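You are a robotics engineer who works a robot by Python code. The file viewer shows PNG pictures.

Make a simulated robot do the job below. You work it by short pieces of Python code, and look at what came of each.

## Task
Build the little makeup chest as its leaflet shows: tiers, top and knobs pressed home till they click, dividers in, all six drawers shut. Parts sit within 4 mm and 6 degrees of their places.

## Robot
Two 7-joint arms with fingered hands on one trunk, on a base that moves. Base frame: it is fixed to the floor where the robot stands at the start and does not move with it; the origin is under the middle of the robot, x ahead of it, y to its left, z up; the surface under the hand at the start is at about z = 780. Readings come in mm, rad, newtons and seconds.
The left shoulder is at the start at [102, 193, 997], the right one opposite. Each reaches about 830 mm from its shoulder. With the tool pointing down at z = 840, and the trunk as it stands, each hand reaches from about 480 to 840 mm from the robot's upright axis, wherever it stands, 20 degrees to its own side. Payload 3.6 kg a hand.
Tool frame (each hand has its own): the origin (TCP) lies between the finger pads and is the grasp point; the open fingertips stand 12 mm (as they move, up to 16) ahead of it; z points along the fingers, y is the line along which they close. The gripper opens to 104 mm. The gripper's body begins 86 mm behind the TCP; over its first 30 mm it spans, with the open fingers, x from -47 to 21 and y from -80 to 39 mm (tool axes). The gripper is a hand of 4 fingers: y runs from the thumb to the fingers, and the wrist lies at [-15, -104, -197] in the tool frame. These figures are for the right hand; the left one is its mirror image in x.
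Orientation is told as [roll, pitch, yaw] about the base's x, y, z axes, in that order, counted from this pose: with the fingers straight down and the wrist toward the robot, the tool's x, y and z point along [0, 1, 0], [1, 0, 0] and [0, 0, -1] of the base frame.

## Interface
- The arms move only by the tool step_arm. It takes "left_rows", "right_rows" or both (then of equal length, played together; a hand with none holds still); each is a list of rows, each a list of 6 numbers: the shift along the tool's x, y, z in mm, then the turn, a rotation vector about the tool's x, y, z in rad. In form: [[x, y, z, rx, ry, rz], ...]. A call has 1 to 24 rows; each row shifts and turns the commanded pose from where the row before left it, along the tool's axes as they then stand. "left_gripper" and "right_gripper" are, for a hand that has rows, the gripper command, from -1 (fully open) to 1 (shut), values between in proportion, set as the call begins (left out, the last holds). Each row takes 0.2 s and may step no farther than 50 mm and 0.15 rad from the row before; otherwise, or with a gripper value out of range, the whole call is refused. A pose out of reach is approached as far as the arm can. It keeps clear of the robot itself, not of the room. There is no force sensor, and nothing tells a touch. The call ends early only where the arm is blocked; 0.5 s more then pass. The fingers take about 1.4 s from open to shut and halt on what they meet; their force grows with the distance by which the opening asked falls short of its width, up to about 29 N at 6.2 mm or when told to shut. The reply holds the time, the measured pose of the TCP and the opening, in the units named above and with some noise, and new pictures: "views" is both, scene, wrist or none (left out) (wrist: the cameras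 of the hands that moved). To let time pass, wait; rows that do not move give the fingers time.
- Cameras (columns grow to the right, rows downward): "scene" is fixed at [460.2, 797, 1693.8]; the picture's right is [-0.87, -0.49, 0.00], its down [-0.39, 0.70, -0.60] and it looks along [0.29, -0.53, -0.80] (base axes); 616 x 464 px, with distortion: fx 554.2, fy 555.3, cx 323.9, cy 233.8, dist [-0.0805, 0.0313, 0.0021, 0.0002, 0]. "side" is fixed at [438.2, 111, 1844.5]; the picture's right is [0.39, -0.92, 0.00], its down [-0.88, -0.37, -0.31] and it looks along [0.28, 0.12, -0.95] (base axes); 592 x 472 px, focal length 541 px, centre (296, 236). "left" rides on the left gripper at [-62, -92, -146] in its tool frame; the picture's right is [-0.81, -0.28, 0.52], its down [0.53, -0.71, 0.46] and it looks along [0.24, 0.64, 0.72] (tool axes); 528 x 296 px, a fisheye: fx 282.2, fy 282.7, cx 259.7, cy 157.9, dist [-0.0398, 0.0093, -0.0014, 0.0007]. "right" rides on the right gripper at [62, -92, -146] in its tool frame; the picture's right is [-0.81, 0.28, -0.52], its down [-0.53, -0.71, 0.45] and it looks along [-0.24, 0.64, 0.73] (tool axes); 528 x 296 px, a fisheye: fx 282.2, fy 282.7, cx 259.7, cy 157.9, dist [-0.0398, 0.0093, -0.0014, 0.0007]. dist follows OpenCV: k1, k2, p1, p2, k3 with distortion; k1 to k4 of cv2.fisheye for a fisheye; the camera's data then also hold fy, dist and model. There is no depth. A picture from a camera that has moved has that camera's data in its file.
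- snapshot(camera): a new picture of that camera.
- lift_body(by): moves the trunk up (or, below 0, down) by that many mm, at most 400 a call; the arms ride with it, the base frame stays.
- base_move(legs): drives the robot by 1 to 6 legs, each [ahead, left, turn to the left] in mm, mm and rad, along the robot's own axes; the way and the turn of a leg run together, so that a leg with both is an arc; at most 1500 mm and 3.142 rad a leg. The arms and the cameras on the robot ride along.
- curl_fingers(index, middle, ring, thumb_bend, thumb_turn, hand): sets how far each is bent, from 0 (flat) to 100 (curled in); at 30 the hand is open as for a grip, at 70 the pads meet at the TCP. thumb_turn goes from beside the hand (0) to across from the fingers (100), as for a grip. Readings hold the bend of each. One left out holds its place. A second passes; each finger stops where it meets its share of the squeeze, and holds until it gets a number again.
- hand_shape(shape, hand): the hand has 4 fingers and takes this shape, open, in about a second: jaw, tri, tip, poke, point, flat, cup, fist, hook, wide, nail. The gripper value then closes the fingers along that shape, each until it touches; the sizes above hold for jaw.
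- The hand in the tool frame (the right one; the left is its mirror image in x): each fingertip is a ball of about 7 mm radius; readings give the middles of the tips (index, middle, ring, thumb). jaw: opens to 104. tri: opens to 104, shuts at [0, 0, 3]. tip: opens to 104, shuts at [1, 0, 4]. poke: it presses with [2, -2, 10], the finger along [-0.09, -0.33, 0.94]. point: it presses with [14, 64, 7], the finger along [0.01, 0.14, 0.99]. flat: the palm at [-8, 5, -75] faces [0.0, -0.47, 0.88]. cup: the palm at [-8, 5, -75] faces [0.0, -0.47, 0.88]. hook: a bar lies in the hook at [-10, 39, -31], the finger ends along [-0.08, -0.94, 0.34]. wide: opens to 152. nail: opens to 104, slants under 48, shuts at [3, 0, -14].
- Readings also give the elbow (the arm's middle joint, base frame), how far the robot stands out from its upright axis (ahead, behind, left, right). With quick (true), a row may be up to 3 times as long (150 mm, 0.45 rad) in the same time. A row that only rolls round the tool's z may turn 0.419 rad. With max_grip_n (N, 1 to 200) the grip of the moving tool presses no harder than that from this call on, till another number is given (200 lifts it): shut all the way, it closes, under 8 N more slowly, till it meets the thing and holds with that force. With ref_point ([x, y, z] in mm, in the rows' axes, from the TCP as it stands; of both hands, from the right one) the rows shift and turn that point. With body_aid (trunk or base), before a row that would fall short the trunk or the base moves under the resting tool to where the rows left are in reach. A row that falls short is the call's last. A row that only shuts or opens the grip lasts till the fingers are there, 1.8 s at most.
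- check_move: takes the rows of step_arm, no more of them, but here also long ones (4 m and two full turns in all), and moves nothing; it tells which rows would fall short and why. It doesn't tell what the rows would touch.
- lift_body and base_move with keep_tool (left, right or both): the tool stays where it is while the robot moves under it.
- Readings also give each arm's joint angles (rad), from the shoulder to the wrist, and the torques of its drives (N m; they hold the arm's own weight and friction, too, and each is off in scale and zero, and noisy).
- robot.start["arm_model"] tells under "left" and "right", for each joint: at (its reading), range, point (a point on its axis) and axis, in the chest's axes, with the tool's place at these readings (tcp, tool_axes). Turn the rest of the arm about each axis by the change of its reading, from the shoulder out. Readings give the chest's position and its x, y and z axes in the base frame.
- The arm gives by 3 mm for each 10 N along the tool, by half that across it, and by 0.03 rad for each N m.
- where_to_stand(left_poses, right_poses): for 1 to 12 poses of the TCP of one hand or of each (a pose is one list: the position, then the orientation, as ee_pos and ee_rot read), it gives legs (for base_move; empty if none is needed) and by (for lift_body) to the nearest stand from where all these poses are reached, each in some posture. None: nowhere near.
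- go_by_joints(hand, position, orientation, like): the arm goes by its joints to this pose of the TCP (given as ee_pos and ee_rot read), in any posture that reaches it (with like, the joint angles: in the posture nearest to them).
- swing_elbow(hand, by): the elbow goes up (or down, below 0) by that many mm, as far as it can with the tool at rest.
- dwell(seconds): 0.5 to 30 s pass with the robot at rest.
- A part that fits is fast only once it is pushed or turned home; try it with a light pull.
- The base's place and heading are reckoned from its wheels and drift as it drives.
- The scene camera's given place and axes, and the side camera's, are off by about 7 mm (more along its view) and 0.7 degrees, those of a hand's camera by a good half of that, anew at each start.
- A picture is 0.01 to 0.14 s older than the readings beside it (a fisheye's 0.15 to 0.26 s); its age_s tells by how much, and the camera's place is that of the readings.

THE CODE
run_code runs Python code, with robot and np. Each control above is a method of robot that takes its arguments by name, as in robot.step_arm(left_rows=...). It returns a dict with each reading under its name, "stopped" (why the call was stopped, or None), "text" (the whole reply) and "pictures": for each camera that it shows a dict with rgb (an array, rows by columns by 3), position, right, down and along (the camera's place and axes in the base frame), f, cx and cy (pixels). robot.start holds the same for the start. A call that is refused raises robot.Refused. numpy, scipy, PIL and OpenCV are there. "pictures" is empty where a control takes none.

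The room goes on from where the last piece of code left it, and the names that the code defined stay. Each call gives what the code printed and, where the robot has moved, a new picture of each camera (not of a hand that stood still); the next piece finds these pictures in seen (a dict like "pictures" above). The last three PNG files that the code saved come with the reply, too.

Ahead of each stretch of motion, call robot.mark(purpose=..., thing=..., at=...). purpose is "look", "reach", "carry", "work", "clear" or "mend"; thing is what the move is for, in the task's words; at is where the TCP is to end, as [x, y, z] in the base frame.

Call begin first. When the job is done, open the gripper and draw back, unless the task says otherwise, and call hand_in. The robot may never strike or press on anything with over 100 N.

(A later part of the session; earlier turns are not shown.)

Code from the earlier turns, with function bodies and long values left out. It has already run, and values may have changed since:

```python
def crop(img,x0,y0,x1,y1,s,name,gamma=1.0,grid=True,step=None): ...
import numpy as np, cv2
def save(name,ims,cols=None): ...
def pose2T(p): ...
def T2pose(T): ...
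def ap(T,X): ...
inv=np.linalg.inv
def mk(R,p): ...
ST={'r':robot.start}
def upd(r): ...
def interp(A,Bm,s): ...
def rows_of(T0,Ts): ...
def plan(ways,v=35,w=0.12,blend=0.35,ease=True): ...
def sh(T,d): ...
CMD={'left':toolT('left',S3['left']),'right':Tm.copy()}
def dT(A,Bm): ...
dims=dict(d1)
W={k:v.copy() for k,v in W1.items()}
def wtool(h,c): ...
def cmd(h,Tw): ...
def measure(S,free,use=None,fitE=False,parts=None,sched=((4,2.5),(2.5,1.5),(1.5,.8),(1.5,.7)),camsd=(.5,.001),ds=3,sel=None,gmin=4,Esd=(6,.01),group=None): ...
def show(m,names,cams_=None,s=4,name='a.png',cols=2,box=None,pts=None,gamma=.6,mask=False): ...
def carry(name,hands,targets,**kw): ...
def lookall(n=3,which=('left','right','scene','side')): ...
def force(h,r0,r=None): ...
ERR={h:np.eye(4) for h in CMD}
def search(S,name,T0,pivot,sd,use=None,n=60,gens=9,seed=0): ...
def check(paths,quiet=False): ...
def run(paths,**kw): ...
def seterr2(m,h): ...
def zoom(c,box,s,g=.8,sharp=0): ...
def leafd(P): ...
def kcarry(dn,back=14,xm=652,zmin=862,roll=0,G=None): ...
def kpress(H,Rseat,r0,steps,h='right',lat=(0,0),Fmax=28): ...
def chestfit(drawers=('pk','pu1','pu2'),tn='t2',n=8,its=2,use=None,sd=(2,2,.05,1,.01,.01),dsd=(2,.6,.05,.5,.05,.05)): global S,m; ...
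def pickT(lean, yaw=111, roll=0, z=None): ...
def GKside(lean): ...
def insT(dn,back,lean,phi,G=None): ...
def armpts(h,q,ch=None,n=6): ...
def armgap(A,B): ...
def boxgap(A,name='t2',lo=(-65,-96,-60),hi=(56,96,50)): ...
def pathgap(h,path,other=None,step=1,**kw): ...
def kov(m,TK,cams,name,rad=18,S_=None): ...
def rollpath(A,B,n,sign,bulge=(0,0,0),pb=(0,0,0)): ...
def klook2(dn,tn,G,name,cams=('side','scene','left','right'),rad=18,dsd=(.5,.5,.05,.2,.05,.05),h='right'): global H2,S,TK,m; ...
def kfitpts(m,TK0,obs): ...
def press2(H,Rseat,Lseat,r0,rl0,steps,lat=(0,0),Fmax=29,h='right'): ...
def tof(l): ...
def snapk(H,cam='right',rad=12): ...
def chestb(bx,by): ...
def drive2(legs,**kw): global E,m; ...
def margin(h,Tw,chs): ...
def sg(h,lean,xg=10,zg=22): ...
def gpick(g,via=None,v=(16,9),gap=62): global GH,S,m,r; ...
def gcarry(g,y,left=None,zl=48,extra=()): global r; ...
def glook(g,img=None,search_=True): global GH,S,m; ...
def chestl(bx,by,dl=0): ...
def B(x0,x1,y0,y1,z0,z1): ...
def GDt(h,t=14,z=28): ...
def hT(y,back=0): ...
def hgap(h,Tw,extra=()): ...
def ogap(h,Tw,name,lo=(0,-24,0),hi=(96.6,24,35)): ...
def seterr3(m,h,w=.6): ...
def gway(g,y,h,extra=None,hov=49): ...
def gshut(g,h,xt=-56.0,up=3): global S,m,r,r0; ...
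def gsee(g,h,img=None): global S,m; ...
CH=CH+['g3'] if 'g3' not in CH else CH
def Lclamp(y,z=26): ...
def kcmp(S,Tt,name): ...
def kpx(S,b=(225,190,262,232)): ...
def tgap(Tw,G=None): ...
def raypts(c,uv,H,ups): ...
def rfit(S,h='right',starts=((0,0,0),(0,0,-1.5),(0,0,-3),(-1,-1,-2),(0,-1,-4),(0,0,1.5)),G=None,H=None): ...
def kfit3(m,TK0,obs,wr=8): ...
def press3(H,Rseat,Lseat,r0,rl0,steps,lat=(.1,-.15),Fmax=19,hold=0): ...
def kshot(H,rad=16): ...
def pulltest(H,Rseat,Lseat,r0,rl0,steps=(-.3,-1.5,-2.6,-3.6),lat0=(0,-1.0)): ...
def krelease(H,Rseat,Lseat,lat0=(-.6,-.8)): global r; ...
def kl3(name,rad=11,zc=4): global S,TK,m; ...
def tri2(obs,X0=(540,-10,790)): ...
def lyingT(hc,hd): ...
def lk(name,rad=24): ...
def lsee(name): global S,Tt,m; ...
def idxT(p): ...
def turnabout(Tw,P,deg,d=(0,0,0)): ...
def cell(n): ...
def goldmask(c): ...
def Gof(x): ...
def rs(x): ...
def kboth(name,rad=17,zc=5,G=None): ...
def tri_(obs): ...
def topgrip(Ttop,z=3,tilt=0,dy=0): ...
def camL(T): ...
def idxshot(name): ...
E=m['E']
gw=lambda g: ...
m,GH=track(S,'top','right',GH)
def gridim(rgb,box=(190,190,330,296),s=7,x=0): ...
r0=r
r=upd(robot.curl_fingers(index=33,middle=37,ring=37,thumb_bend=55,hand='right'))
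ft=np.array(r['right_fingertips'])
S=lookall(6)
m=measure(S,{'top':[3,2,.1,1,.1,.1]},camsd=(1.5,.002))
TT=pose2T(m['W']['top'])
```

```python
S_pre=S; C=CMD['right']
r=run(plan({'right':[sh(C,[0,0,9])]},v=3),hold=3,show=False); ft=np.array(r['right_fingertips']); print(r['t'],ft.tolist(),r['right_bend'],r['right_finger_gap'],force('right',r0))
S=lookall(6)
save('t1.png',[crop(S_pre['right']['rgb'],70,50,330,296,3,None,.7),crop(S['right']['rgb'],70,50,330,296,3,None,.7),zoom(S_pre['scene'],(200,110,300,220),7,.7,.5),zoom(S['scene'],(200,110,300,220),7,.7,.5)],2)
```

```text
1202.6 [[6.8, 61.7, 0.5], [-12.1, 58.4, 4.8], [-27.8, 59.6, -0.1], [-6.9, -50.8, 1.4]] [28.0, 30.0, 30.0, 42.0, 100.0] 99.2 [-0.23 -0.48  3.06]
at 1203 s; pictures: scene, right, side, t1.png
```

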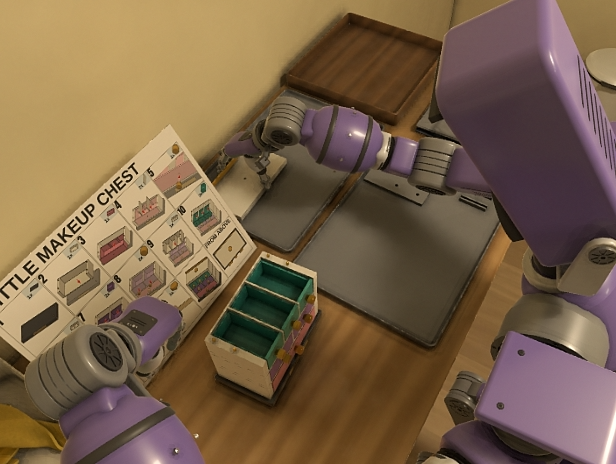

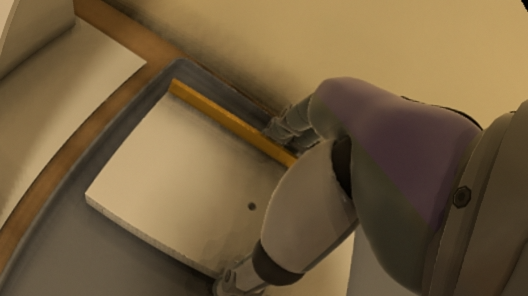

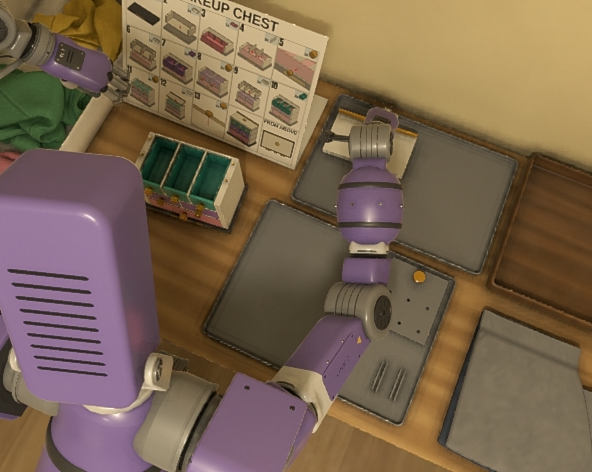

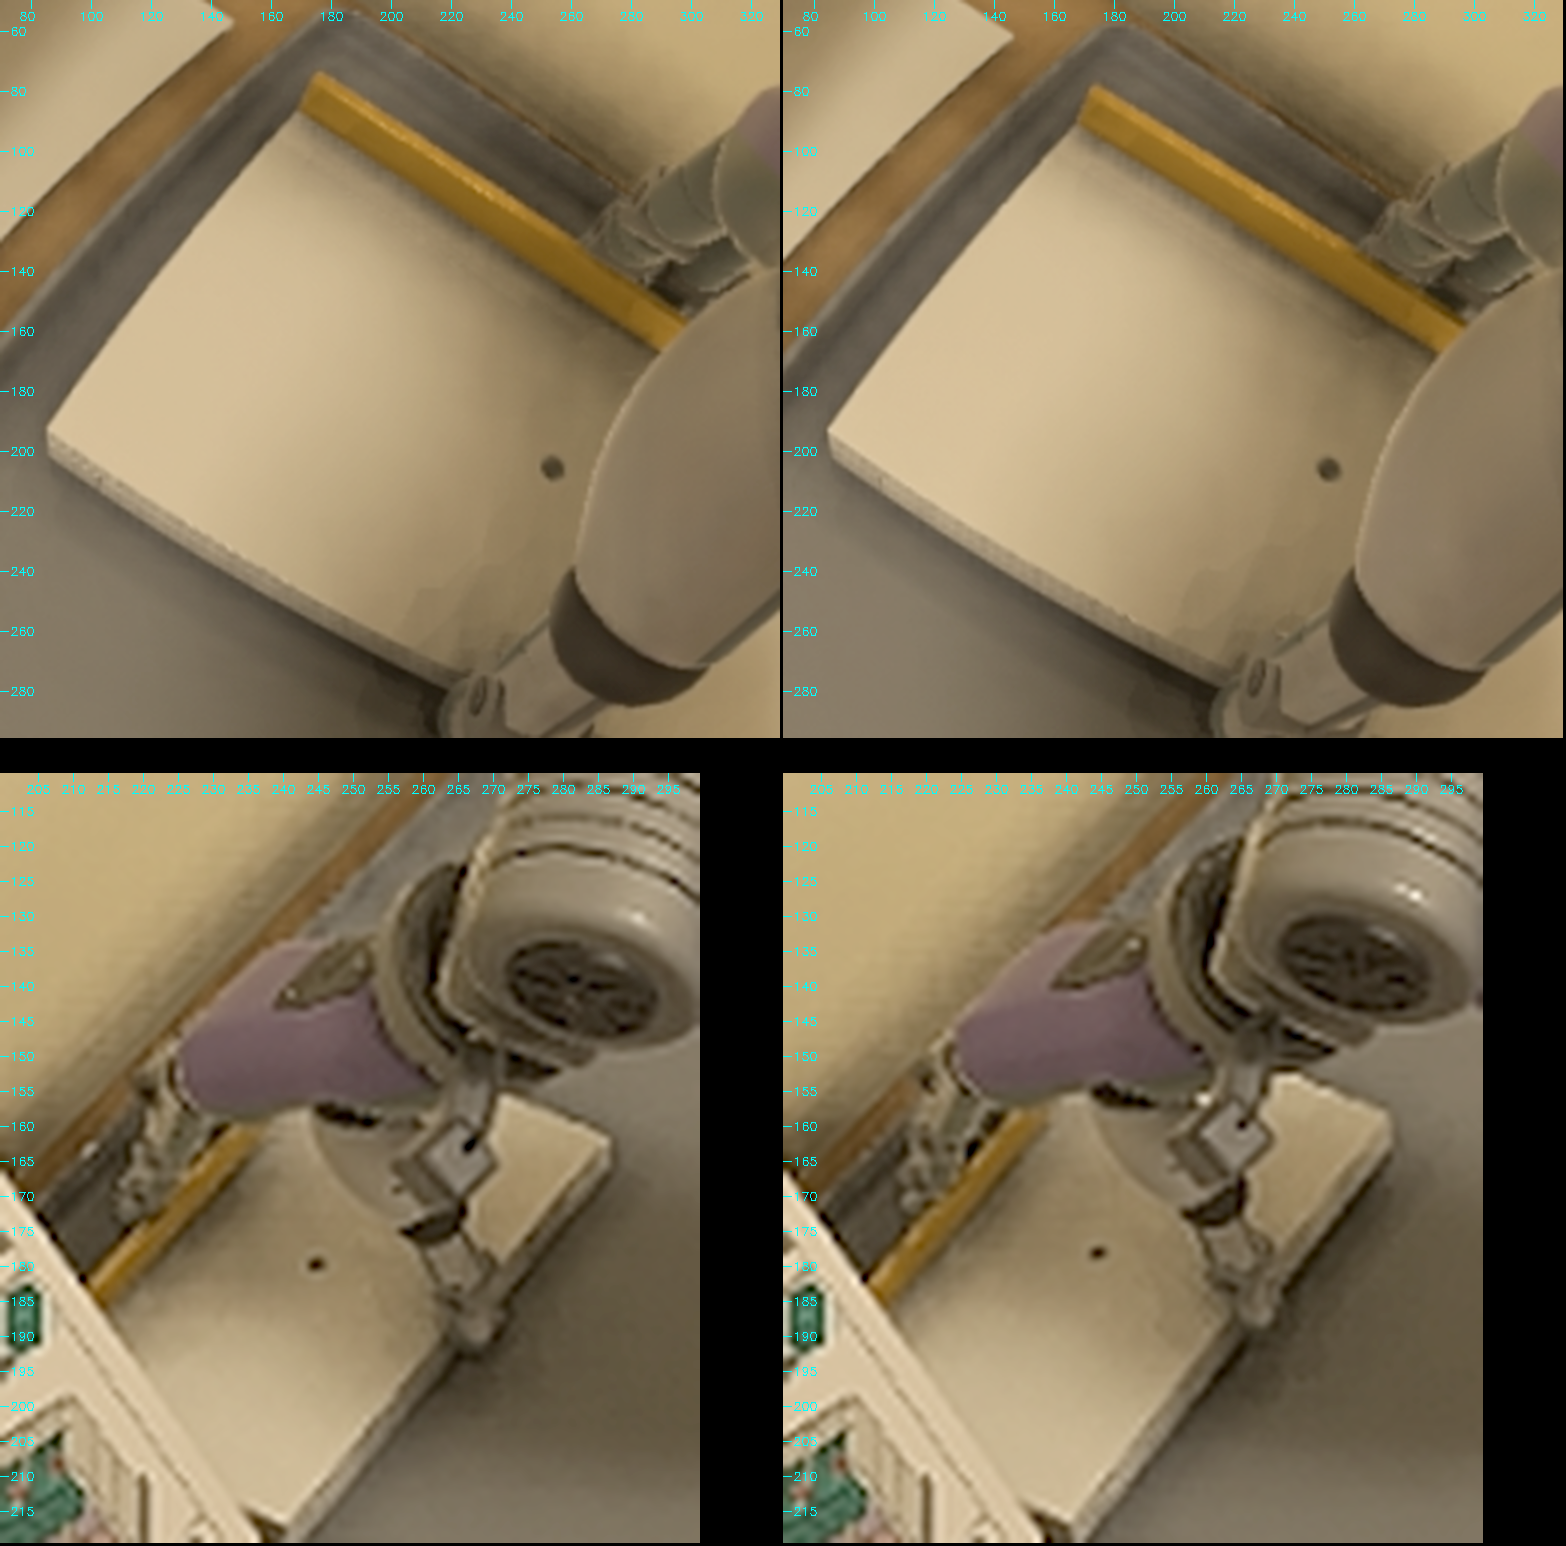

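```python
W['top']=np.array([1014,169.5,790,0,0,-2.5])
def toplook(name=None,n=40):
    global S,m,GH
    S=lookall(6); Tt=wtool('right',S['right']); T=pose2T(W['top'])
    T=search(S,'top',T,ap(Tt,[0,0,3]),(1,1,1,2,1.5,1),n=n,gens=6); W['top']=T2pose(T)
    m=measure(S,{'top':[2,2,2,3,3,3]},camsd=(1,.0015)); W['top']=m['W']['top']
    G=inv(m['tools']['right'])@pose2T(W['top']); d=dT(GH,G); GH=G
    print('slip',d[:3].round(1),np.degrees(d[3:]).round(1),'tips on panel',ap(inv(G),S['r']['right_fingertips']).round(1).tolist())
    print('corners z',ap(pose2T(W['top']),[[-50,-90,0],[50,-90,0],[-50,90,0],[50,90,0]])[:,2].round(1))
    if name: show(m,['top'],s=3,name=name,cols=2,cams_=['right','scene'])
toplook('t2.png')
```

```text
search [-0.58 -0.41  0.46  0.85 -0.35 -0.3 ] 1066.0
n 5535 med 0.209
top [1011.46  169.19  791.03   -0.42    1.21   -2.69] d [-2.04 -0.09  0.55 -0.12  1.57 -1.04] sd [0.42 0.29 0.53 0.16 0.34 0.26]
cams {'left': [0.79, 0.1, 1.4, 0.09, -0.1, 0.06], 'right': [-0.76, 1.64, 0.1, 0.0, -0.03, -0.06], 'scene': [0.03, 0.11, -0.17, -0.0, 0.0, -0.01], 'side': [-0.02, -0.0, -0.15, 0.01, -0.0, 0.01]} E [-0. -0. -0.]
slip [ 2.5 -2.5 -4.1] [ -7.9 -10.9  -2.2] tips on panel [[57.6, 8.0, 15.8], [54.5, -10.7, 10.5], [55.5, -26.6, 14.7], [-54.8, -5.7, 10.8]]
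corners z [796.3 794.2 787.9 785.8]
at 1203 s; pictures: t2.png
```

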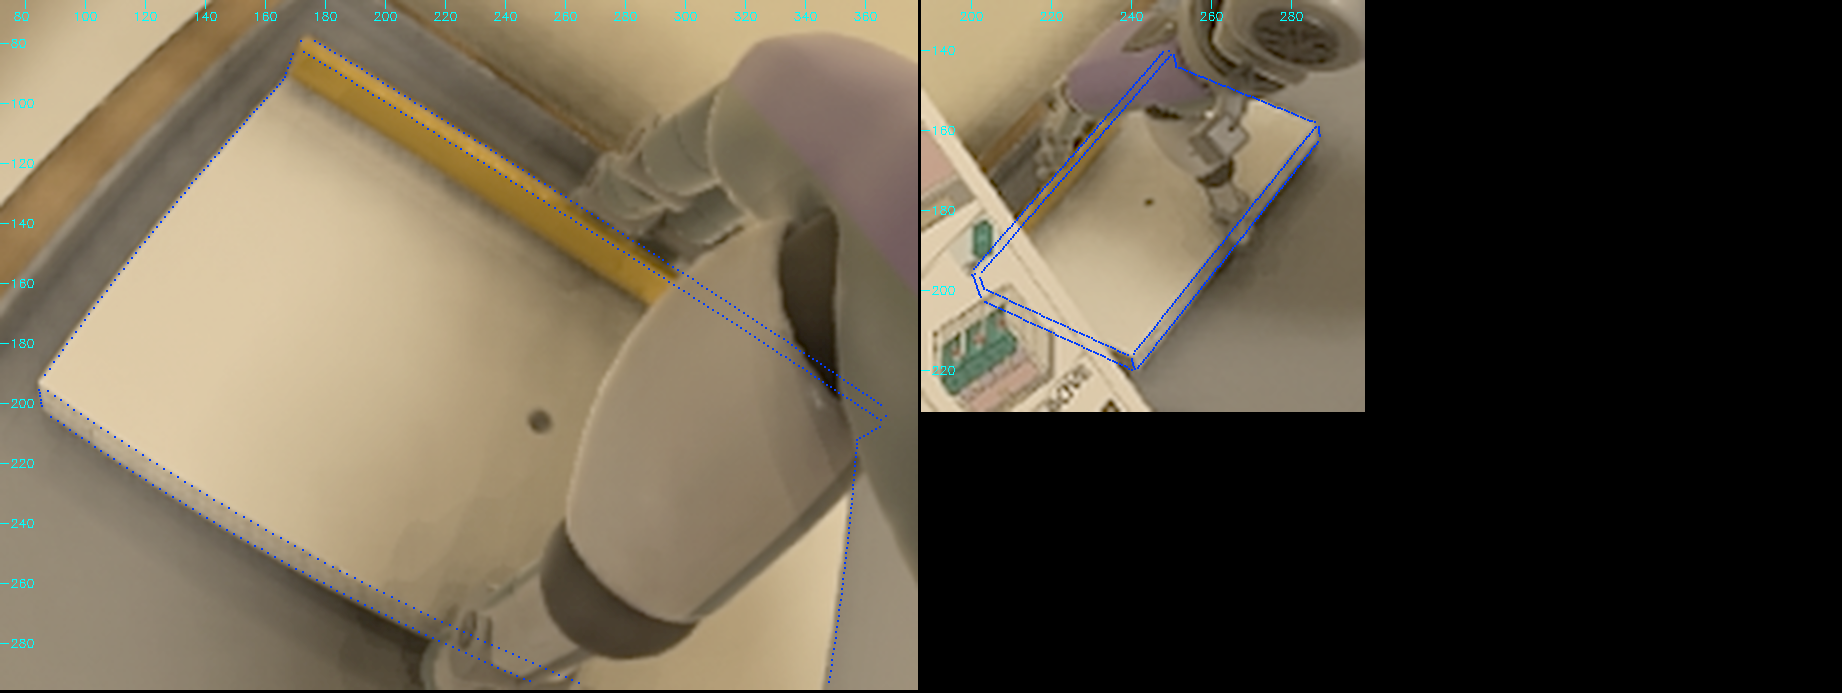

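```python
C=CMD['right']
r=run(plan({'right':[sh(C,[0,0,13])]},v=4),hold=4,show=False); print(r['t'],r['right_fingertips'],r['right_bend'],r['right_finger_gap'],force('right',r0))
W['top']=T2pose(sh(pose2T(W['top']),[0,0,13]))
toplook('t1.png')
```

```text
1204.5 [[6.8, 61.7, 0.5], [-11.6, 59.5, 5.4], [-27.6, 60.8, 0.3], [-9.6, -50.9, 2.1]] [28.0, 29.0, 29.0, 42.0, 100.0] 99.1 [ 0.22 -0.21  2.5 ]
search [ 1.17 -1.57 -1.02 -2.09 -2.44  1.93] 1013.0
n 5534 med 0.201
top [1012.51  167.03  803.58    2.61    0.79   -3.64] d [-0.67 -0.21  0.32  0.94  1.9   1.14] sd [0.4  0.28 0.51 0.15 0.38 0.26]
cams {'left': [0.84, 0.09, 1.44, 0.07, -0.1, 0.06], 'right': [-1.22, 0.07, 0.68, 0.0, -0.02, -0.0], 'scene': [-0.0, 0.13, -0.18, -0.0, 0.0, -0.0], 'side': [-0.02, -0.0, -0.15, 0.01, -0.0, 0.01]} E [ 0.  0. -0.]
slip [ 0.3 -3.  -0.7] [-1.  -0.5  3. ] tips on panel [[58.0, 7.7, 16.2], [55.0, -10.2, 10.0], [55.3, -26.5, 14.1], [-55.2, -2.6, 11.2]]
corners z [810.  808.6 798.6 797.2]
at 1205 s; pictures: scene, right, side, t1.png
```

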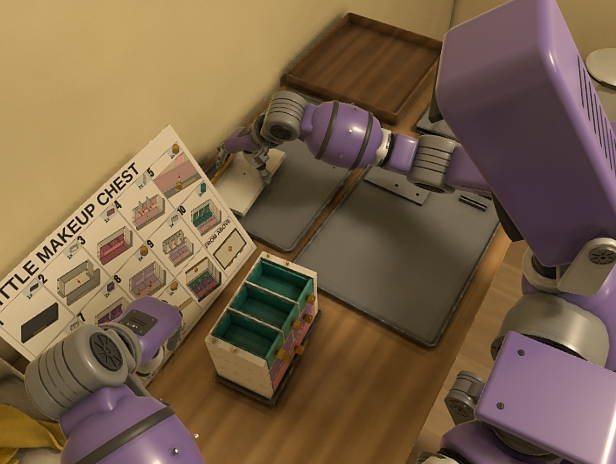

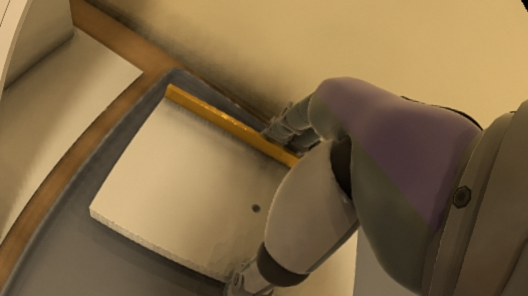

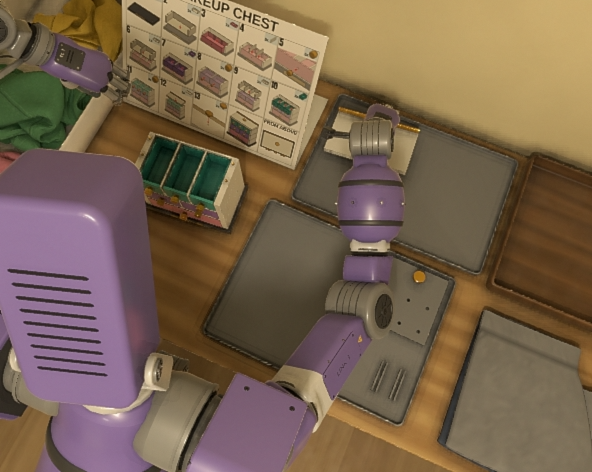

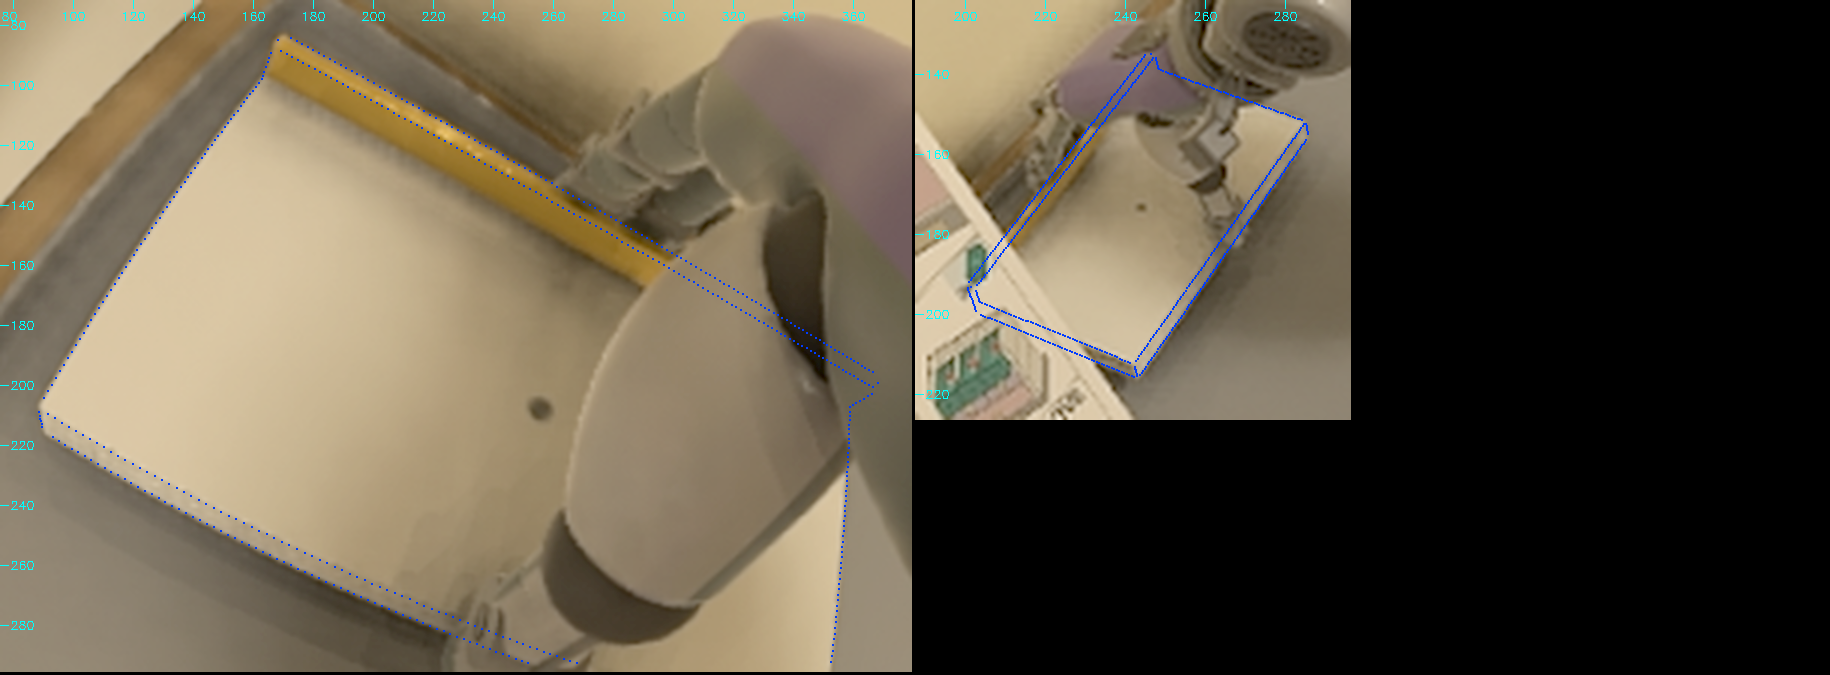

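```python
Sa=S
r=upd(robot.dwell(seconds=3)); print(r['t'],r['right_fingertips'],r['right_bend'],r['right_finger_gap'])
toplook()
save('t2.png',[crop(Sa['right']['rgb'],70,50,330,296,3,None,.7),crop(S['right']['rgb'],70,50,330,296,3,None,.7)],2)
```

```text
1207.5 [[6.8, 61.7, 0.5], [-11.6, 59.5, 5.4], [-27.6, 60.8, 0.3], [-9.6, -50.9, 2.1]] [28.0, 29.0, 29.0, 42.0, 100.0] 99.1
search [ 1.1  -0.65 -1.38  0.29 -1.54  0.34] 1014.0
n 5522 med 0.2
top [1012.58  167.04  803.44    2.63    0.85   -3.59] d [-1.41  0.57  1.12 -0.41  1.57 -0.24] sd [0.4  0.28 0.52 0.15 0.37 0.26]
cams {'left': [0.67, 0.09, 1.42, 0.08, -0.08, 0.06], 'right': [-1.19, -0.03, 0.8, 0.01, -0.02, 0.0], 'scene': [0.0, 0.14, -0.19, -0.0, 0.0, -0.0], 'side': [-0.02, -0.0, -0.15, 0.01, -0.0, 0.01]} E [ 0.  0. -0.]
slip [ 0. -0. -0.] [0. 0. 0.] tips on panel [[58.0, 7.7, 16.2], [54.9, -10.2, 10.1], [55.3, -26.5, 14.2], [-55.3, -2.6, 11.1]]
corners z [809.8 808.3 798.5 797.1]
at 1208 s; pictures: scene, side, t2.png
```

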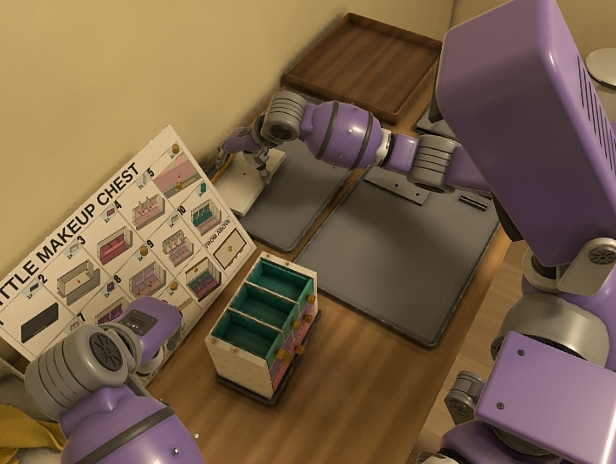

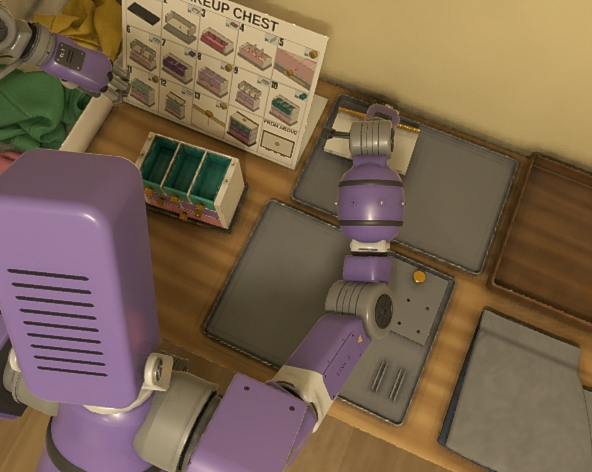

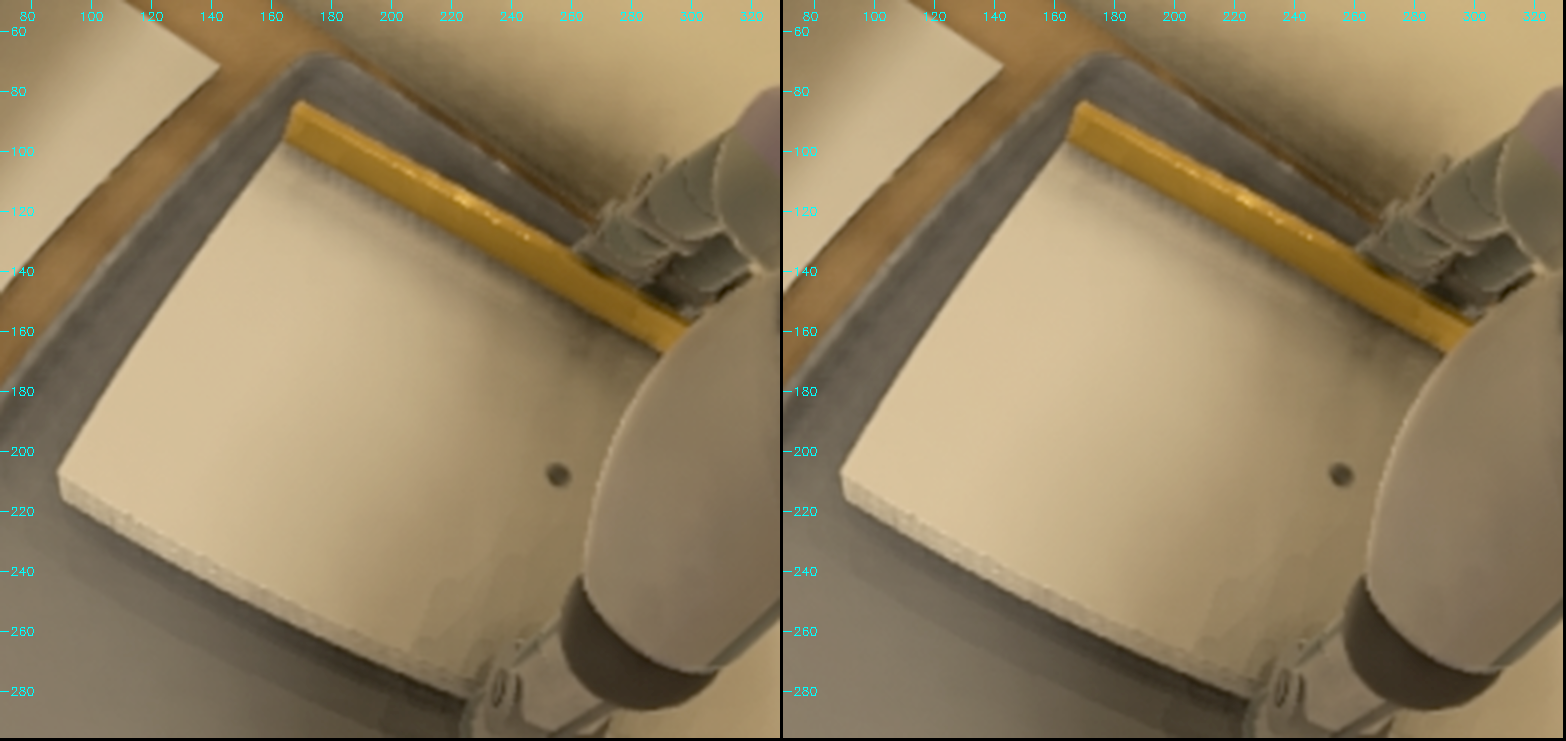

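```python
seterr2(m,'right')
Tgoal=pose2T(W['t3'])@mk(np.eye(3),[0,0,dims['tH']])
A=pose2T(W['top'])
def lvl(x,y,z,s): T=interp(A,Tgoal,s); T[:3,3]=[x,y,z]; return T
ways=[lvl(990,168,822,.3),lvl(870,185,862,.8),lvl(795,240,945,1),lvl(775,300,957,1)]
p=carry('top',['right'],ways,v=[14,22,22,18],w=.03,blend=.5); print(len(p['right']))
cor=np.array([[x,y,z] for x in(-50,0,50) for y in(-90,0,90) for z in(0,24)])
def topgap(T):
    P=ap(T,cor); L=ap(inv(pose2T(W['t3'])),P); return round(leafd(P).min()),round(np.linalg.norm(np.maximum(np.maximum(np.array([-65,-91,-100])-L,L-np.array([51,91,50])),0),axis=1).min())
print([topgap(E@T@ERR['right']@GH) for T in p['right']]); pathgap('right',p['right'],step=4,name='t3'); print(check(p))
Thov=Tgoal@mk(np.eye(3),[0,0,20]); q=np.array(ST['r']['right_joint angles'])
p2=plan({'right':[p['right'][-1],cmd('right',Thov@inv(GH))]},v=40); pathgap('right',p['right']+[cmd('right',interp(ways[-1],Thov,s)@inv(GH)) for s in(.25,.5,.75,1)],step=100,name='t3')
```

```text
19
[(48, 182), (42, 174), (40, 163), (39, 149), (32, 135), (32, 124), (23, 114), (22, 106), (33, 100), (49, 92), (67, 82), (85, 72), (103, 62), (119, 51), (132, 38), (139, 26), (143, 18), (148, 20), (151, 21)]
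0 [1003.0, 172.0, 826.0] chest (140, 21) arm (275, 0, 0) table 25 q [1.5, 0.3, -0.6, 1.2, 0.4, -1.3, 0.4]
4 [940.0, 179.0, 856.0] chest (126, 21) arm (275, 0, 0) table 55 q [1.4, 0.4, -0.5, 1.6, 0.5, -1.5, 0.5]
8 [866.0, 194.0, 887.0] chest (128, 21) arm (275, 0, 0) table 68 q [1.3, 0.4, -0.5, 1.9, 0.5, -1.7, 0.6]
12 [813.0, 228.0, 940.0] chest (125, 20) arm (271, 21, 16) table 89 q [1.4, 0.4, -0.6, 2.1, 0.6, -2.0, 0.8]
16 [779.0, 280.0, 971.0] chest (77, 20) arm (240, 21, 16) table 163 q [1.7, 0.5, -0.9, 2.2, 0.8, -2.0, 1.2]
18 [771.0, 303.0, 976.0] chest (58, 20) arm (225, 21, 16) table 175 q [1.8, 0.4, -1.0, 2.2, 0.8, -2.0, 1.3]
19 rows: every row is in reach
True
0 [1003.0, 172.0, 826.0] chest (140, 21) arm (275, 0, 0) table 25 q [1.5, 0.3, -0.6, 1.2, 0.4, -1.3, 0.4]
22 [755.0, 467.0, 968.0] chest (14, 20) arm (90, 16, 16) table 167 q [2.0, -0.0, -1.2, 1.8, 0.8, -2.0, 1.5]
at 1208 s; pictures: scene, side
```

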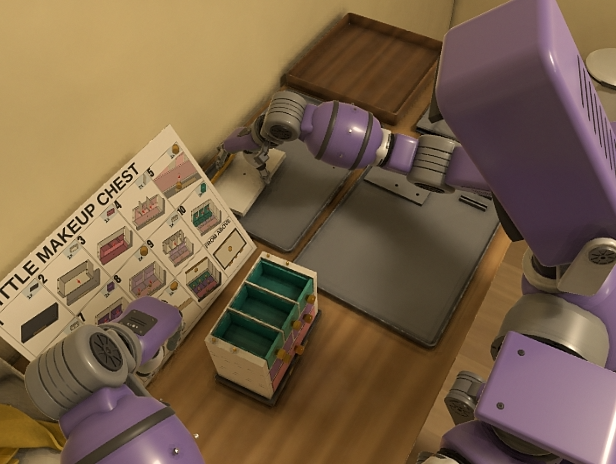

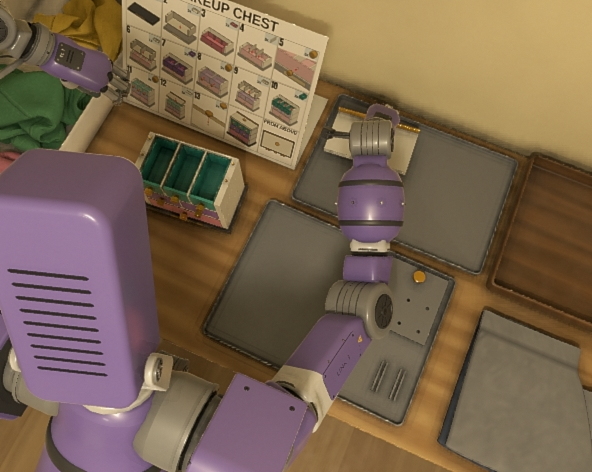

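```python
Thov=Tgoal@mk(np.eye(3),[0,0,22])
ways=[lvl(988,166,823,.3),lvl(865,180,866,.8),lvl(790,240,946,1),lvl(765,330,958,1),Thov]
for v in(22,24,25,26,27,28):
    p=carry('top',['right'],ways,v=[v*.65,v,v,v,v*.9],w=.03,blend=.5)
    if len(p['right'])<=24: break
print(v,len(p['right']),[round(np.linalg.norm(b[:3,3]-a[:3,3])) for a,b in zip([CMD['right']]+p['right'][:-1],p['right'])])
print([topgap(E@T@ERR['right']@GH) for T in p['right']]); print(check(p))
o=robot.check_move(right_rows=rows_of(CMD['right'],p['right'][1::2]+[p['right'][-1],sh(p['right'][-1],[0,0,-32])])); print(o['text'])
```

```text
24 24 [9, 16, 19, 23, 24, 24, 23, 23, 23, 23, 24, 23, 22, 22, 23, 24, 23, 22, 22, 21, 21, 21, 21, 10]
[(47, 182), (43, 173), (43, 160), (37, 145), (35, 131), (29, 121), (27, 112), (37, 105), (54, 96), (73, 85), (93, 72), (113, 59), (129, 43), (140, 27), (146, 16), (151, 18), (156, 20), (158, 20), (156, 20), (155, 19), (156, 18), (156, 17), (156, 16), (156, 16)]
24 rows: every row is in reach
True
every row is in reach
right fingertips at the last pose, as now bent (base frame): [[816.0, 477.0, 938.0], [815.0, 459.0, 932.0], [816.0, 442.0, 936.0], [704.0, 458.0, 933.0]]
at 1208 s; pictures: scene, side
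```

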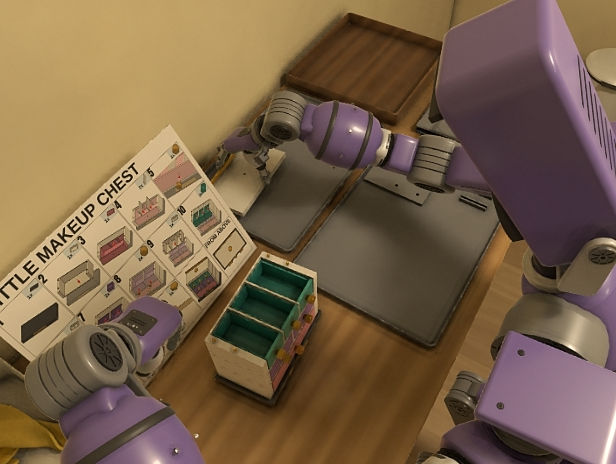

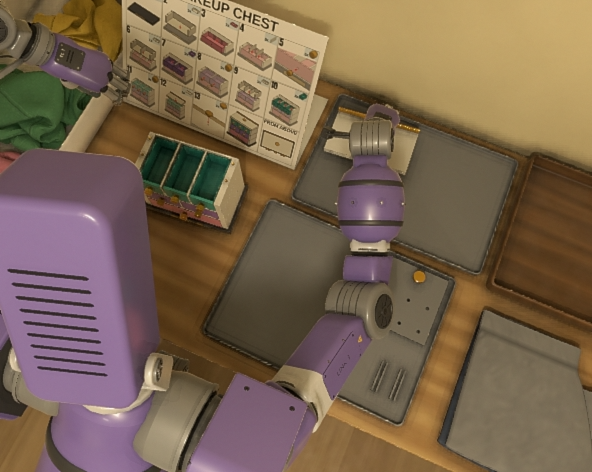

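```python
robot.mark(purpose='carry',thing='top panel onto tier 3, gold rail at the back',at=(Tgoal@inv(GH))[:3,3].round().tolist())
r=run(p,show=False); print(r['t'],r['right_fingertips'],r['right_finger_gap'],r['right_joint angles'])
r=run({'right':[CMD['right']]},show=False)
W['top']=T2pose(Thov)
def tl(img=None,srch=False):
    global S,m,GH
    S=lookall(6); Tt=wtool('right',S['right']); T=Tt@GH
    if srch: T=search(S,'top',T,ap(Tt,[0,0,3]),(1,1,1,1.5,1,1.5),n=40,gens=6)
    W['top']=T2pose(T)
    m=measure(S,{'top':[2,2,2,2,2,2],'t3':[.3,.3,.01,.2,.01,.01]},camsd=(1,.0015),group={'t3':[k for k in CH if k!='t3']}); W['top']=m['W']['top']
    G=inv(m['tools']['right'])@pose2T(W['top']); d=dT(GH,G); GH=G
    print('slip',d[:3].round(1),np.degrees(d[3:]).round(1),'tips on panel',ap(inv(G),S['r']['right_fingertips']).round(1).tolist())
    T=inv(pose2T(m['W']['t3'])@mk(np.eye(3),[0,0,dims['tH']]))@pose2T(W['top']); P=np.array([[0,-84,0],[36,-84,0],[0,84,0],[36,84,0.]])
    print('rel',T2pose(T),'at pegs',(ap(T,P)-P).round(1).tolist())
    if img: show(m,['top','t3'],s=3,name=img,cols=2,cams_=['left','right'])
    return T
T=tl('t1.png',True)
```

```text
1212.8 [[6.8, 61.7, 0.5], [-11.6, 59.5, 5.4], [-26.9, 61.1, -0.2], [-9.6, -50.9, 2.1]] 99.1 [2.182, 0.037, -1.388, 1.834, 0.976, -1.784, 1.669]
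search [-0.25  0.64 -1.87 -4.57  1.62 -1.45] 963.0
n 2765 med 0.243
top [757.88 462.32 951.53   3.96   0.26  -5.18] d [ 1.27 -0.8  -1.03  1.2  -1.48 -0.48] sd [0.24 0.25 0.31 0.13 0.32 0.17]
t3 [759.15 463.81 886.09   4.27   0.03   0.03] d [-0.1   0.02  0.    0.03  0.    0.  ] sd [0.2  0.22 0.01 0.07 0.01 0.01]
cams {'left': [0.78, -0.06, 1.41, 0.06, -0.09, 0.05], 'right': [-0.27, 0.87, 0.75, 0.04, 0.03, -0.02], 'scene': [0.03, 0.12, -0.07, -0.01, 0.01, 0.01], 'side': [-0.04, -0.04, -0.06, 0.01, -0.01, 0.01]} E [-0. -0. -0.]
slip [ 0.6 -0.9 -1.6] [-5.   0.1 -0.3] tips on panel [[57.3, 7.3, 18.6], [54.4, -10.0, 11.0], [55.2, -26.0, 14.2], [-55.8, -3.1, 12.4]]
rel [-1.41 -1.37 21.84 -0.31  0.24 -5.21] at pegs [[-1.8, -1.0, 29.5], [-1.8, -1.2, 29.3], [-1.0, -1.7, 14.2], [-1.0, -1.9, 14.1]]
at 1213 s; pictures: scene, right, side, t1.png
```

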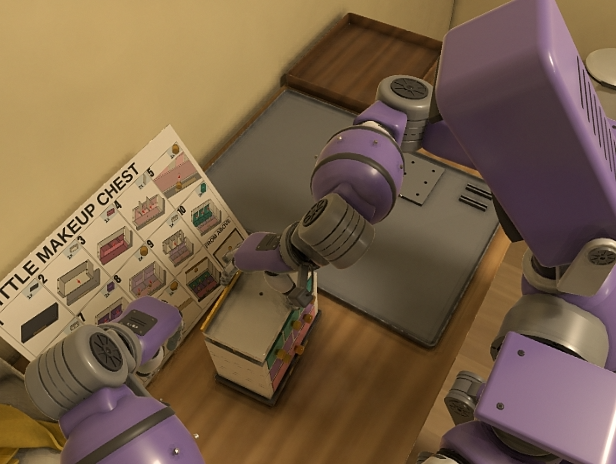

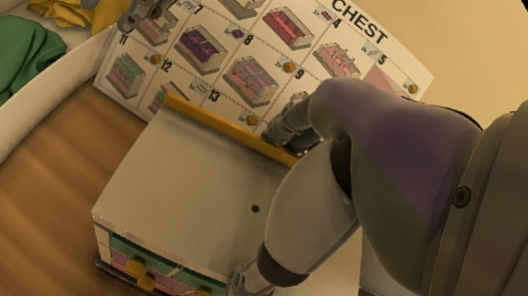

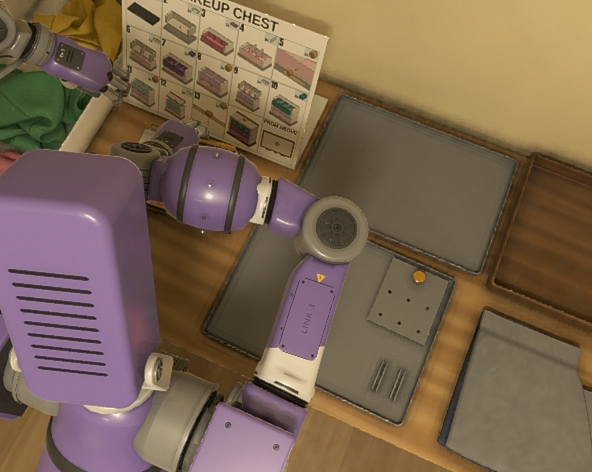

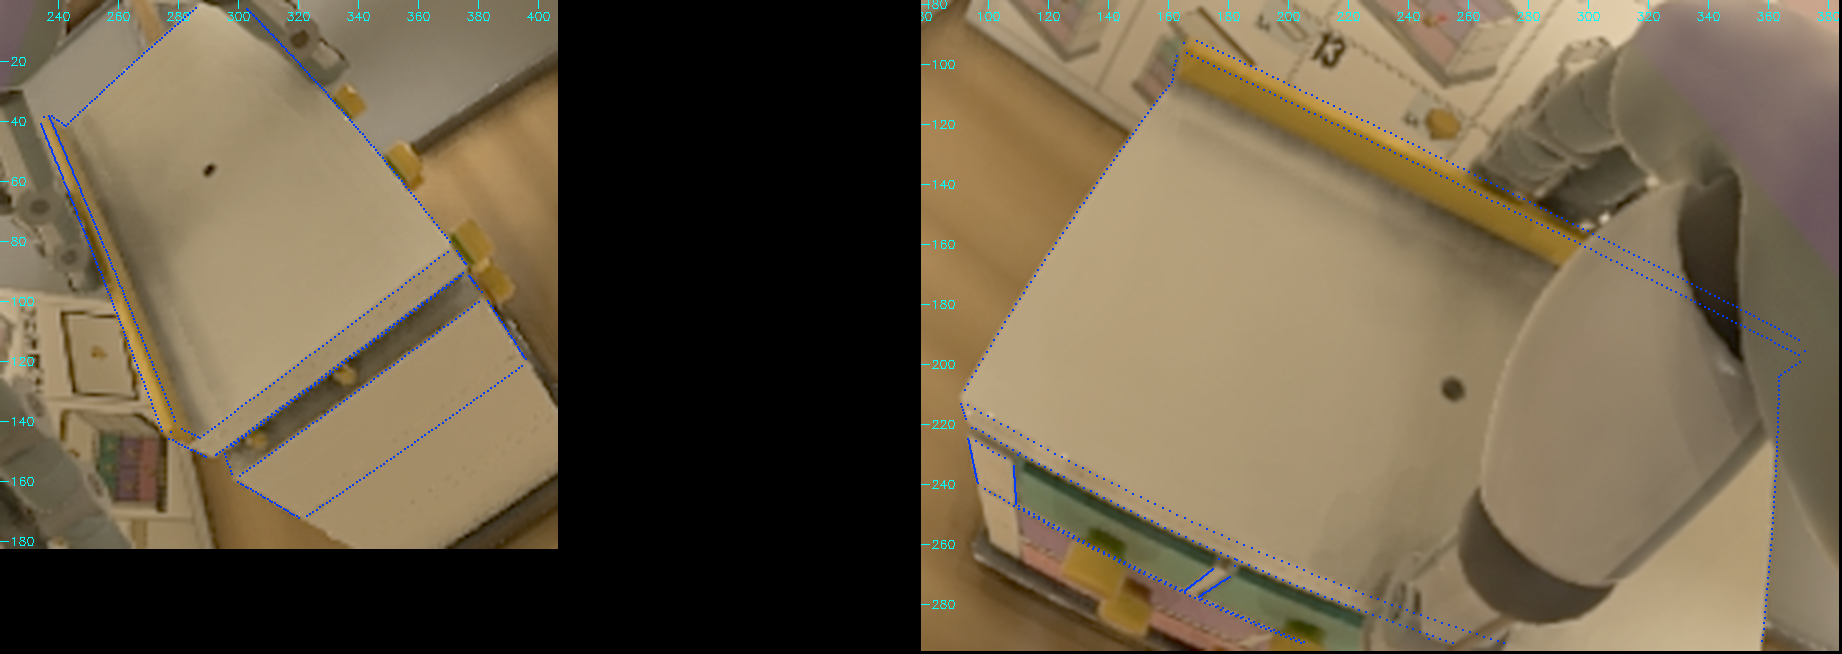

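```python
def tmove(dz,v=3,off=(0,0),w=.02,hold=1):
    Tg=pose2T(m['W']['t3'])@mk(np.eye(3),[off[0],off[1],dims['tH']+dz])
    p=carry('top',['right'],[Tg],v=v,w=w); print(len(p['right']),'rows'); r=run(p,hold=hold,show=False); print(r['right_fingertips'],r['right_finger_gap']); return r
r0=ST['r']; r=tmove(9.5,hold=2)
T=tl('t2.png')
```

```text
6 rows
[[6.8, 61.7, 0.5], [-11.6, 59.5, 5.4], [-26.9, 61.1, -0.2], [-9.7, -49.9, 2.1]] 99.1
n 2797 med 0.254
top [760.33 462.75 938.3    3.9    0.09  -0.43] d [ 0.95  0.35 -1.17 -0.02 -0.06 -0.18] sd [0.24 0.24 0.3  0.13 0.3  0.15]
t3 [759.14 463.68 886.09   4.28   0.03   0.03] d [-0.1  -0.12  0.    0.04  0.    0.  ] sd [0.2  0.21 0.01 0.07 0.01 0.01]
cams {'left': [0.55, 0.04, 0.78, 0.08, -0.11, 0.02], 'right': [-0.71, -0.06, 1.44, 0.05, -0.01, -0.01], 'scene': [0.03, 0.1, -0.08, -0.01, 0.01, 0.01], 'side': [-0.05, -0.02, -0.04, 0.0, -0.01, 0.0]} E [0. 0. 0.]
slip [ 0.  -0.2  0.1] [-0.2 -0.  -0. ] tips on panel [[57.3, 7.6, 18.6], [54.4, -9.7, 10.8], [55.2, -25.8, 14.0], [-54.9, -3.1, 12.3]]
rel [ 1.09 -0.99  8.61 -0.38  0.06 -0.46] at pegs [[0.5, -1.0, 9.3], [0.5, -1.2, 9.2], [1.7, -1.0, 7.9], [1.7, -1.2, 7.9]]
at 1215 s; pictures: scene, right, side, t2.png
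```

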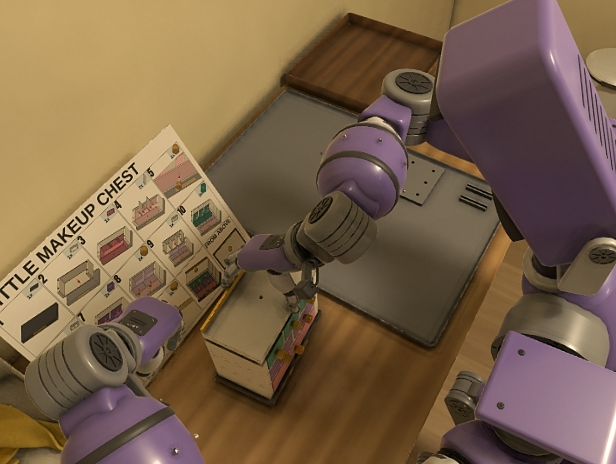

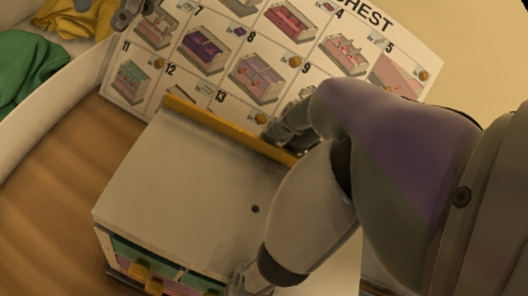

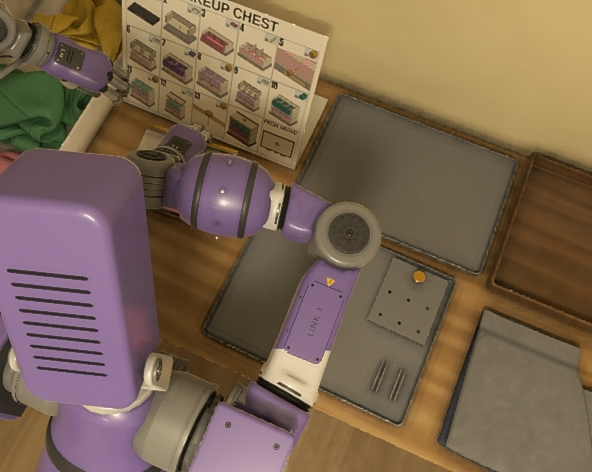

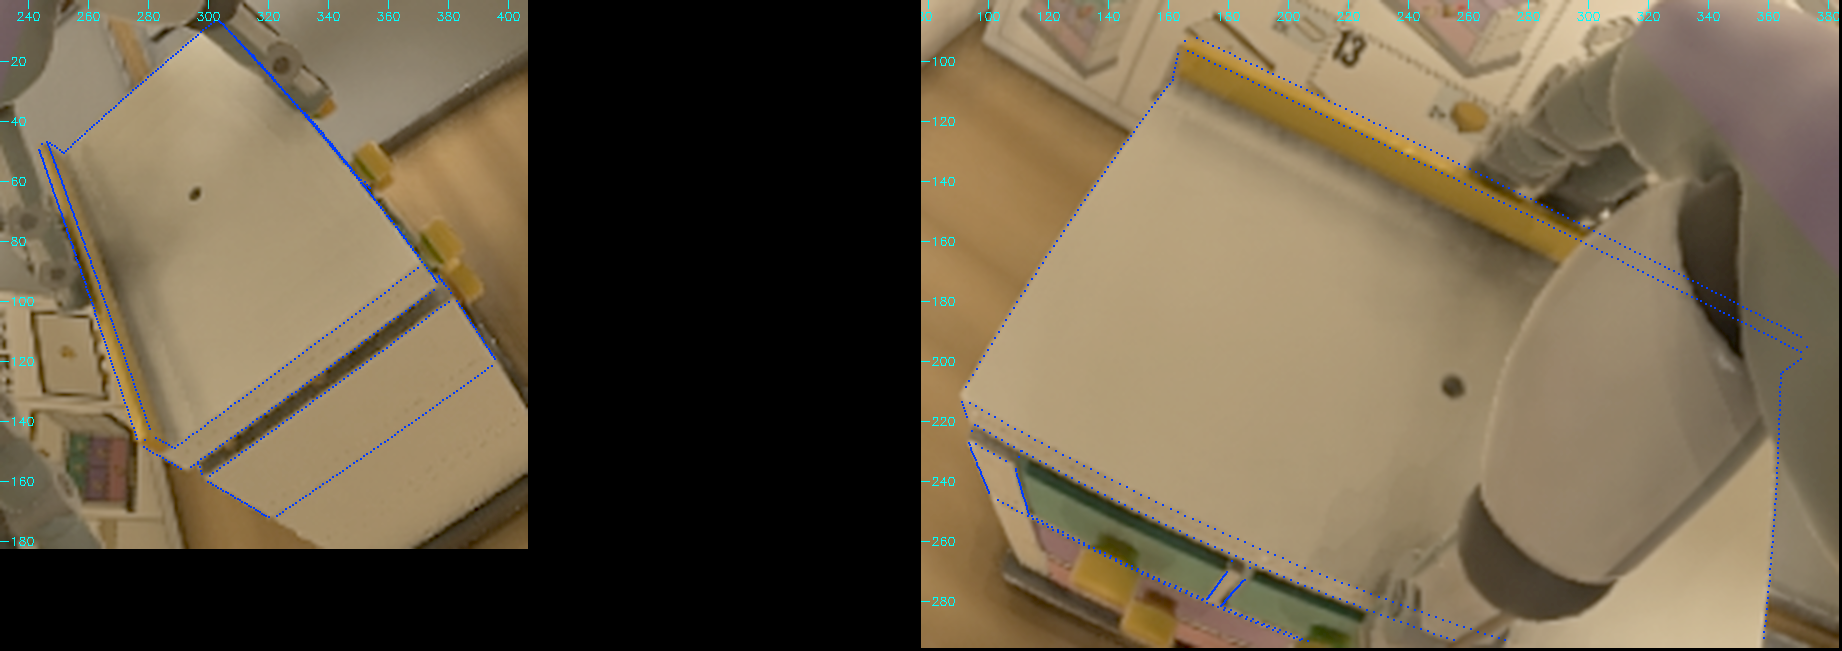

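```python
T3_=pose2T(m['W']['t3']); r0=ST['r']
p=carry('top',['right'],[T3_@mk(np.eye(3),[0,0,dims['tH']+d]) for d in(7.6,2.0)],v=[1.0,1.6],w=.01); print(len(p['right']))
r=run(p,hold=2,show=False); print(r['right_fingertips'],force('right',r0))
T=tl('t1.png')
```

```text
7
[[6.8, 61.7, 0.5], [-11.6, 59.5, 5.4], [-26.9, 61.1, -0.2], [-9.6, -50.3, 2.1]] [ 0.15 -0.1  -1.22]
n 2714 med 0.234
top [759.73 463.79 933.25   4.42  -0.07   0.05] d [-0.11  0.18 -0.63 -0.02  0.07 -0.27] sd [0.24 0.24 0.32 0.13 0.29 0.16]
t3 [759.11 463.81 886.09   4.3    0.03   0.02] d [-0.14  0.02  0.    0.06  0.    0.  ] sd [0.2  0.21 0.01 0.07 0.01 0.01]
cams {'left': [0.15, -0.25, 0.77, 0.06, -0.06, 0.06], 'right': [-0.84, 0.55, 0.94, 0.02, -0.01, -0.01], 'scene': [0.03, 0.04, -0.09, -0.01, 0.01, 0.01], 'side': [-0.04, -0.02, -0.03, 0.0, -0.01, 0.01]} E [ 0. -0. -0.]
slip [-0.2 -0.2  0.7] [-0.3  0.1 -0. ] tips on panel [[57.4, 7.8, 18.0], [54.6, -9.5, 10.2], [55.3, -25.6, 13.3], [-55.1, -2.9, 11.6]]
rel [ 0.59 -0.05  3.57  0.12 -0.09  0.03] at pegs [[0.8, -0.0, 3.5], [0.8, 0.0, 3.6], [0.4, -0.0, 3.6], [0.4, 0.0, 3.7]]
at 1217 s; pictures: scene, right, side, t1.png
```

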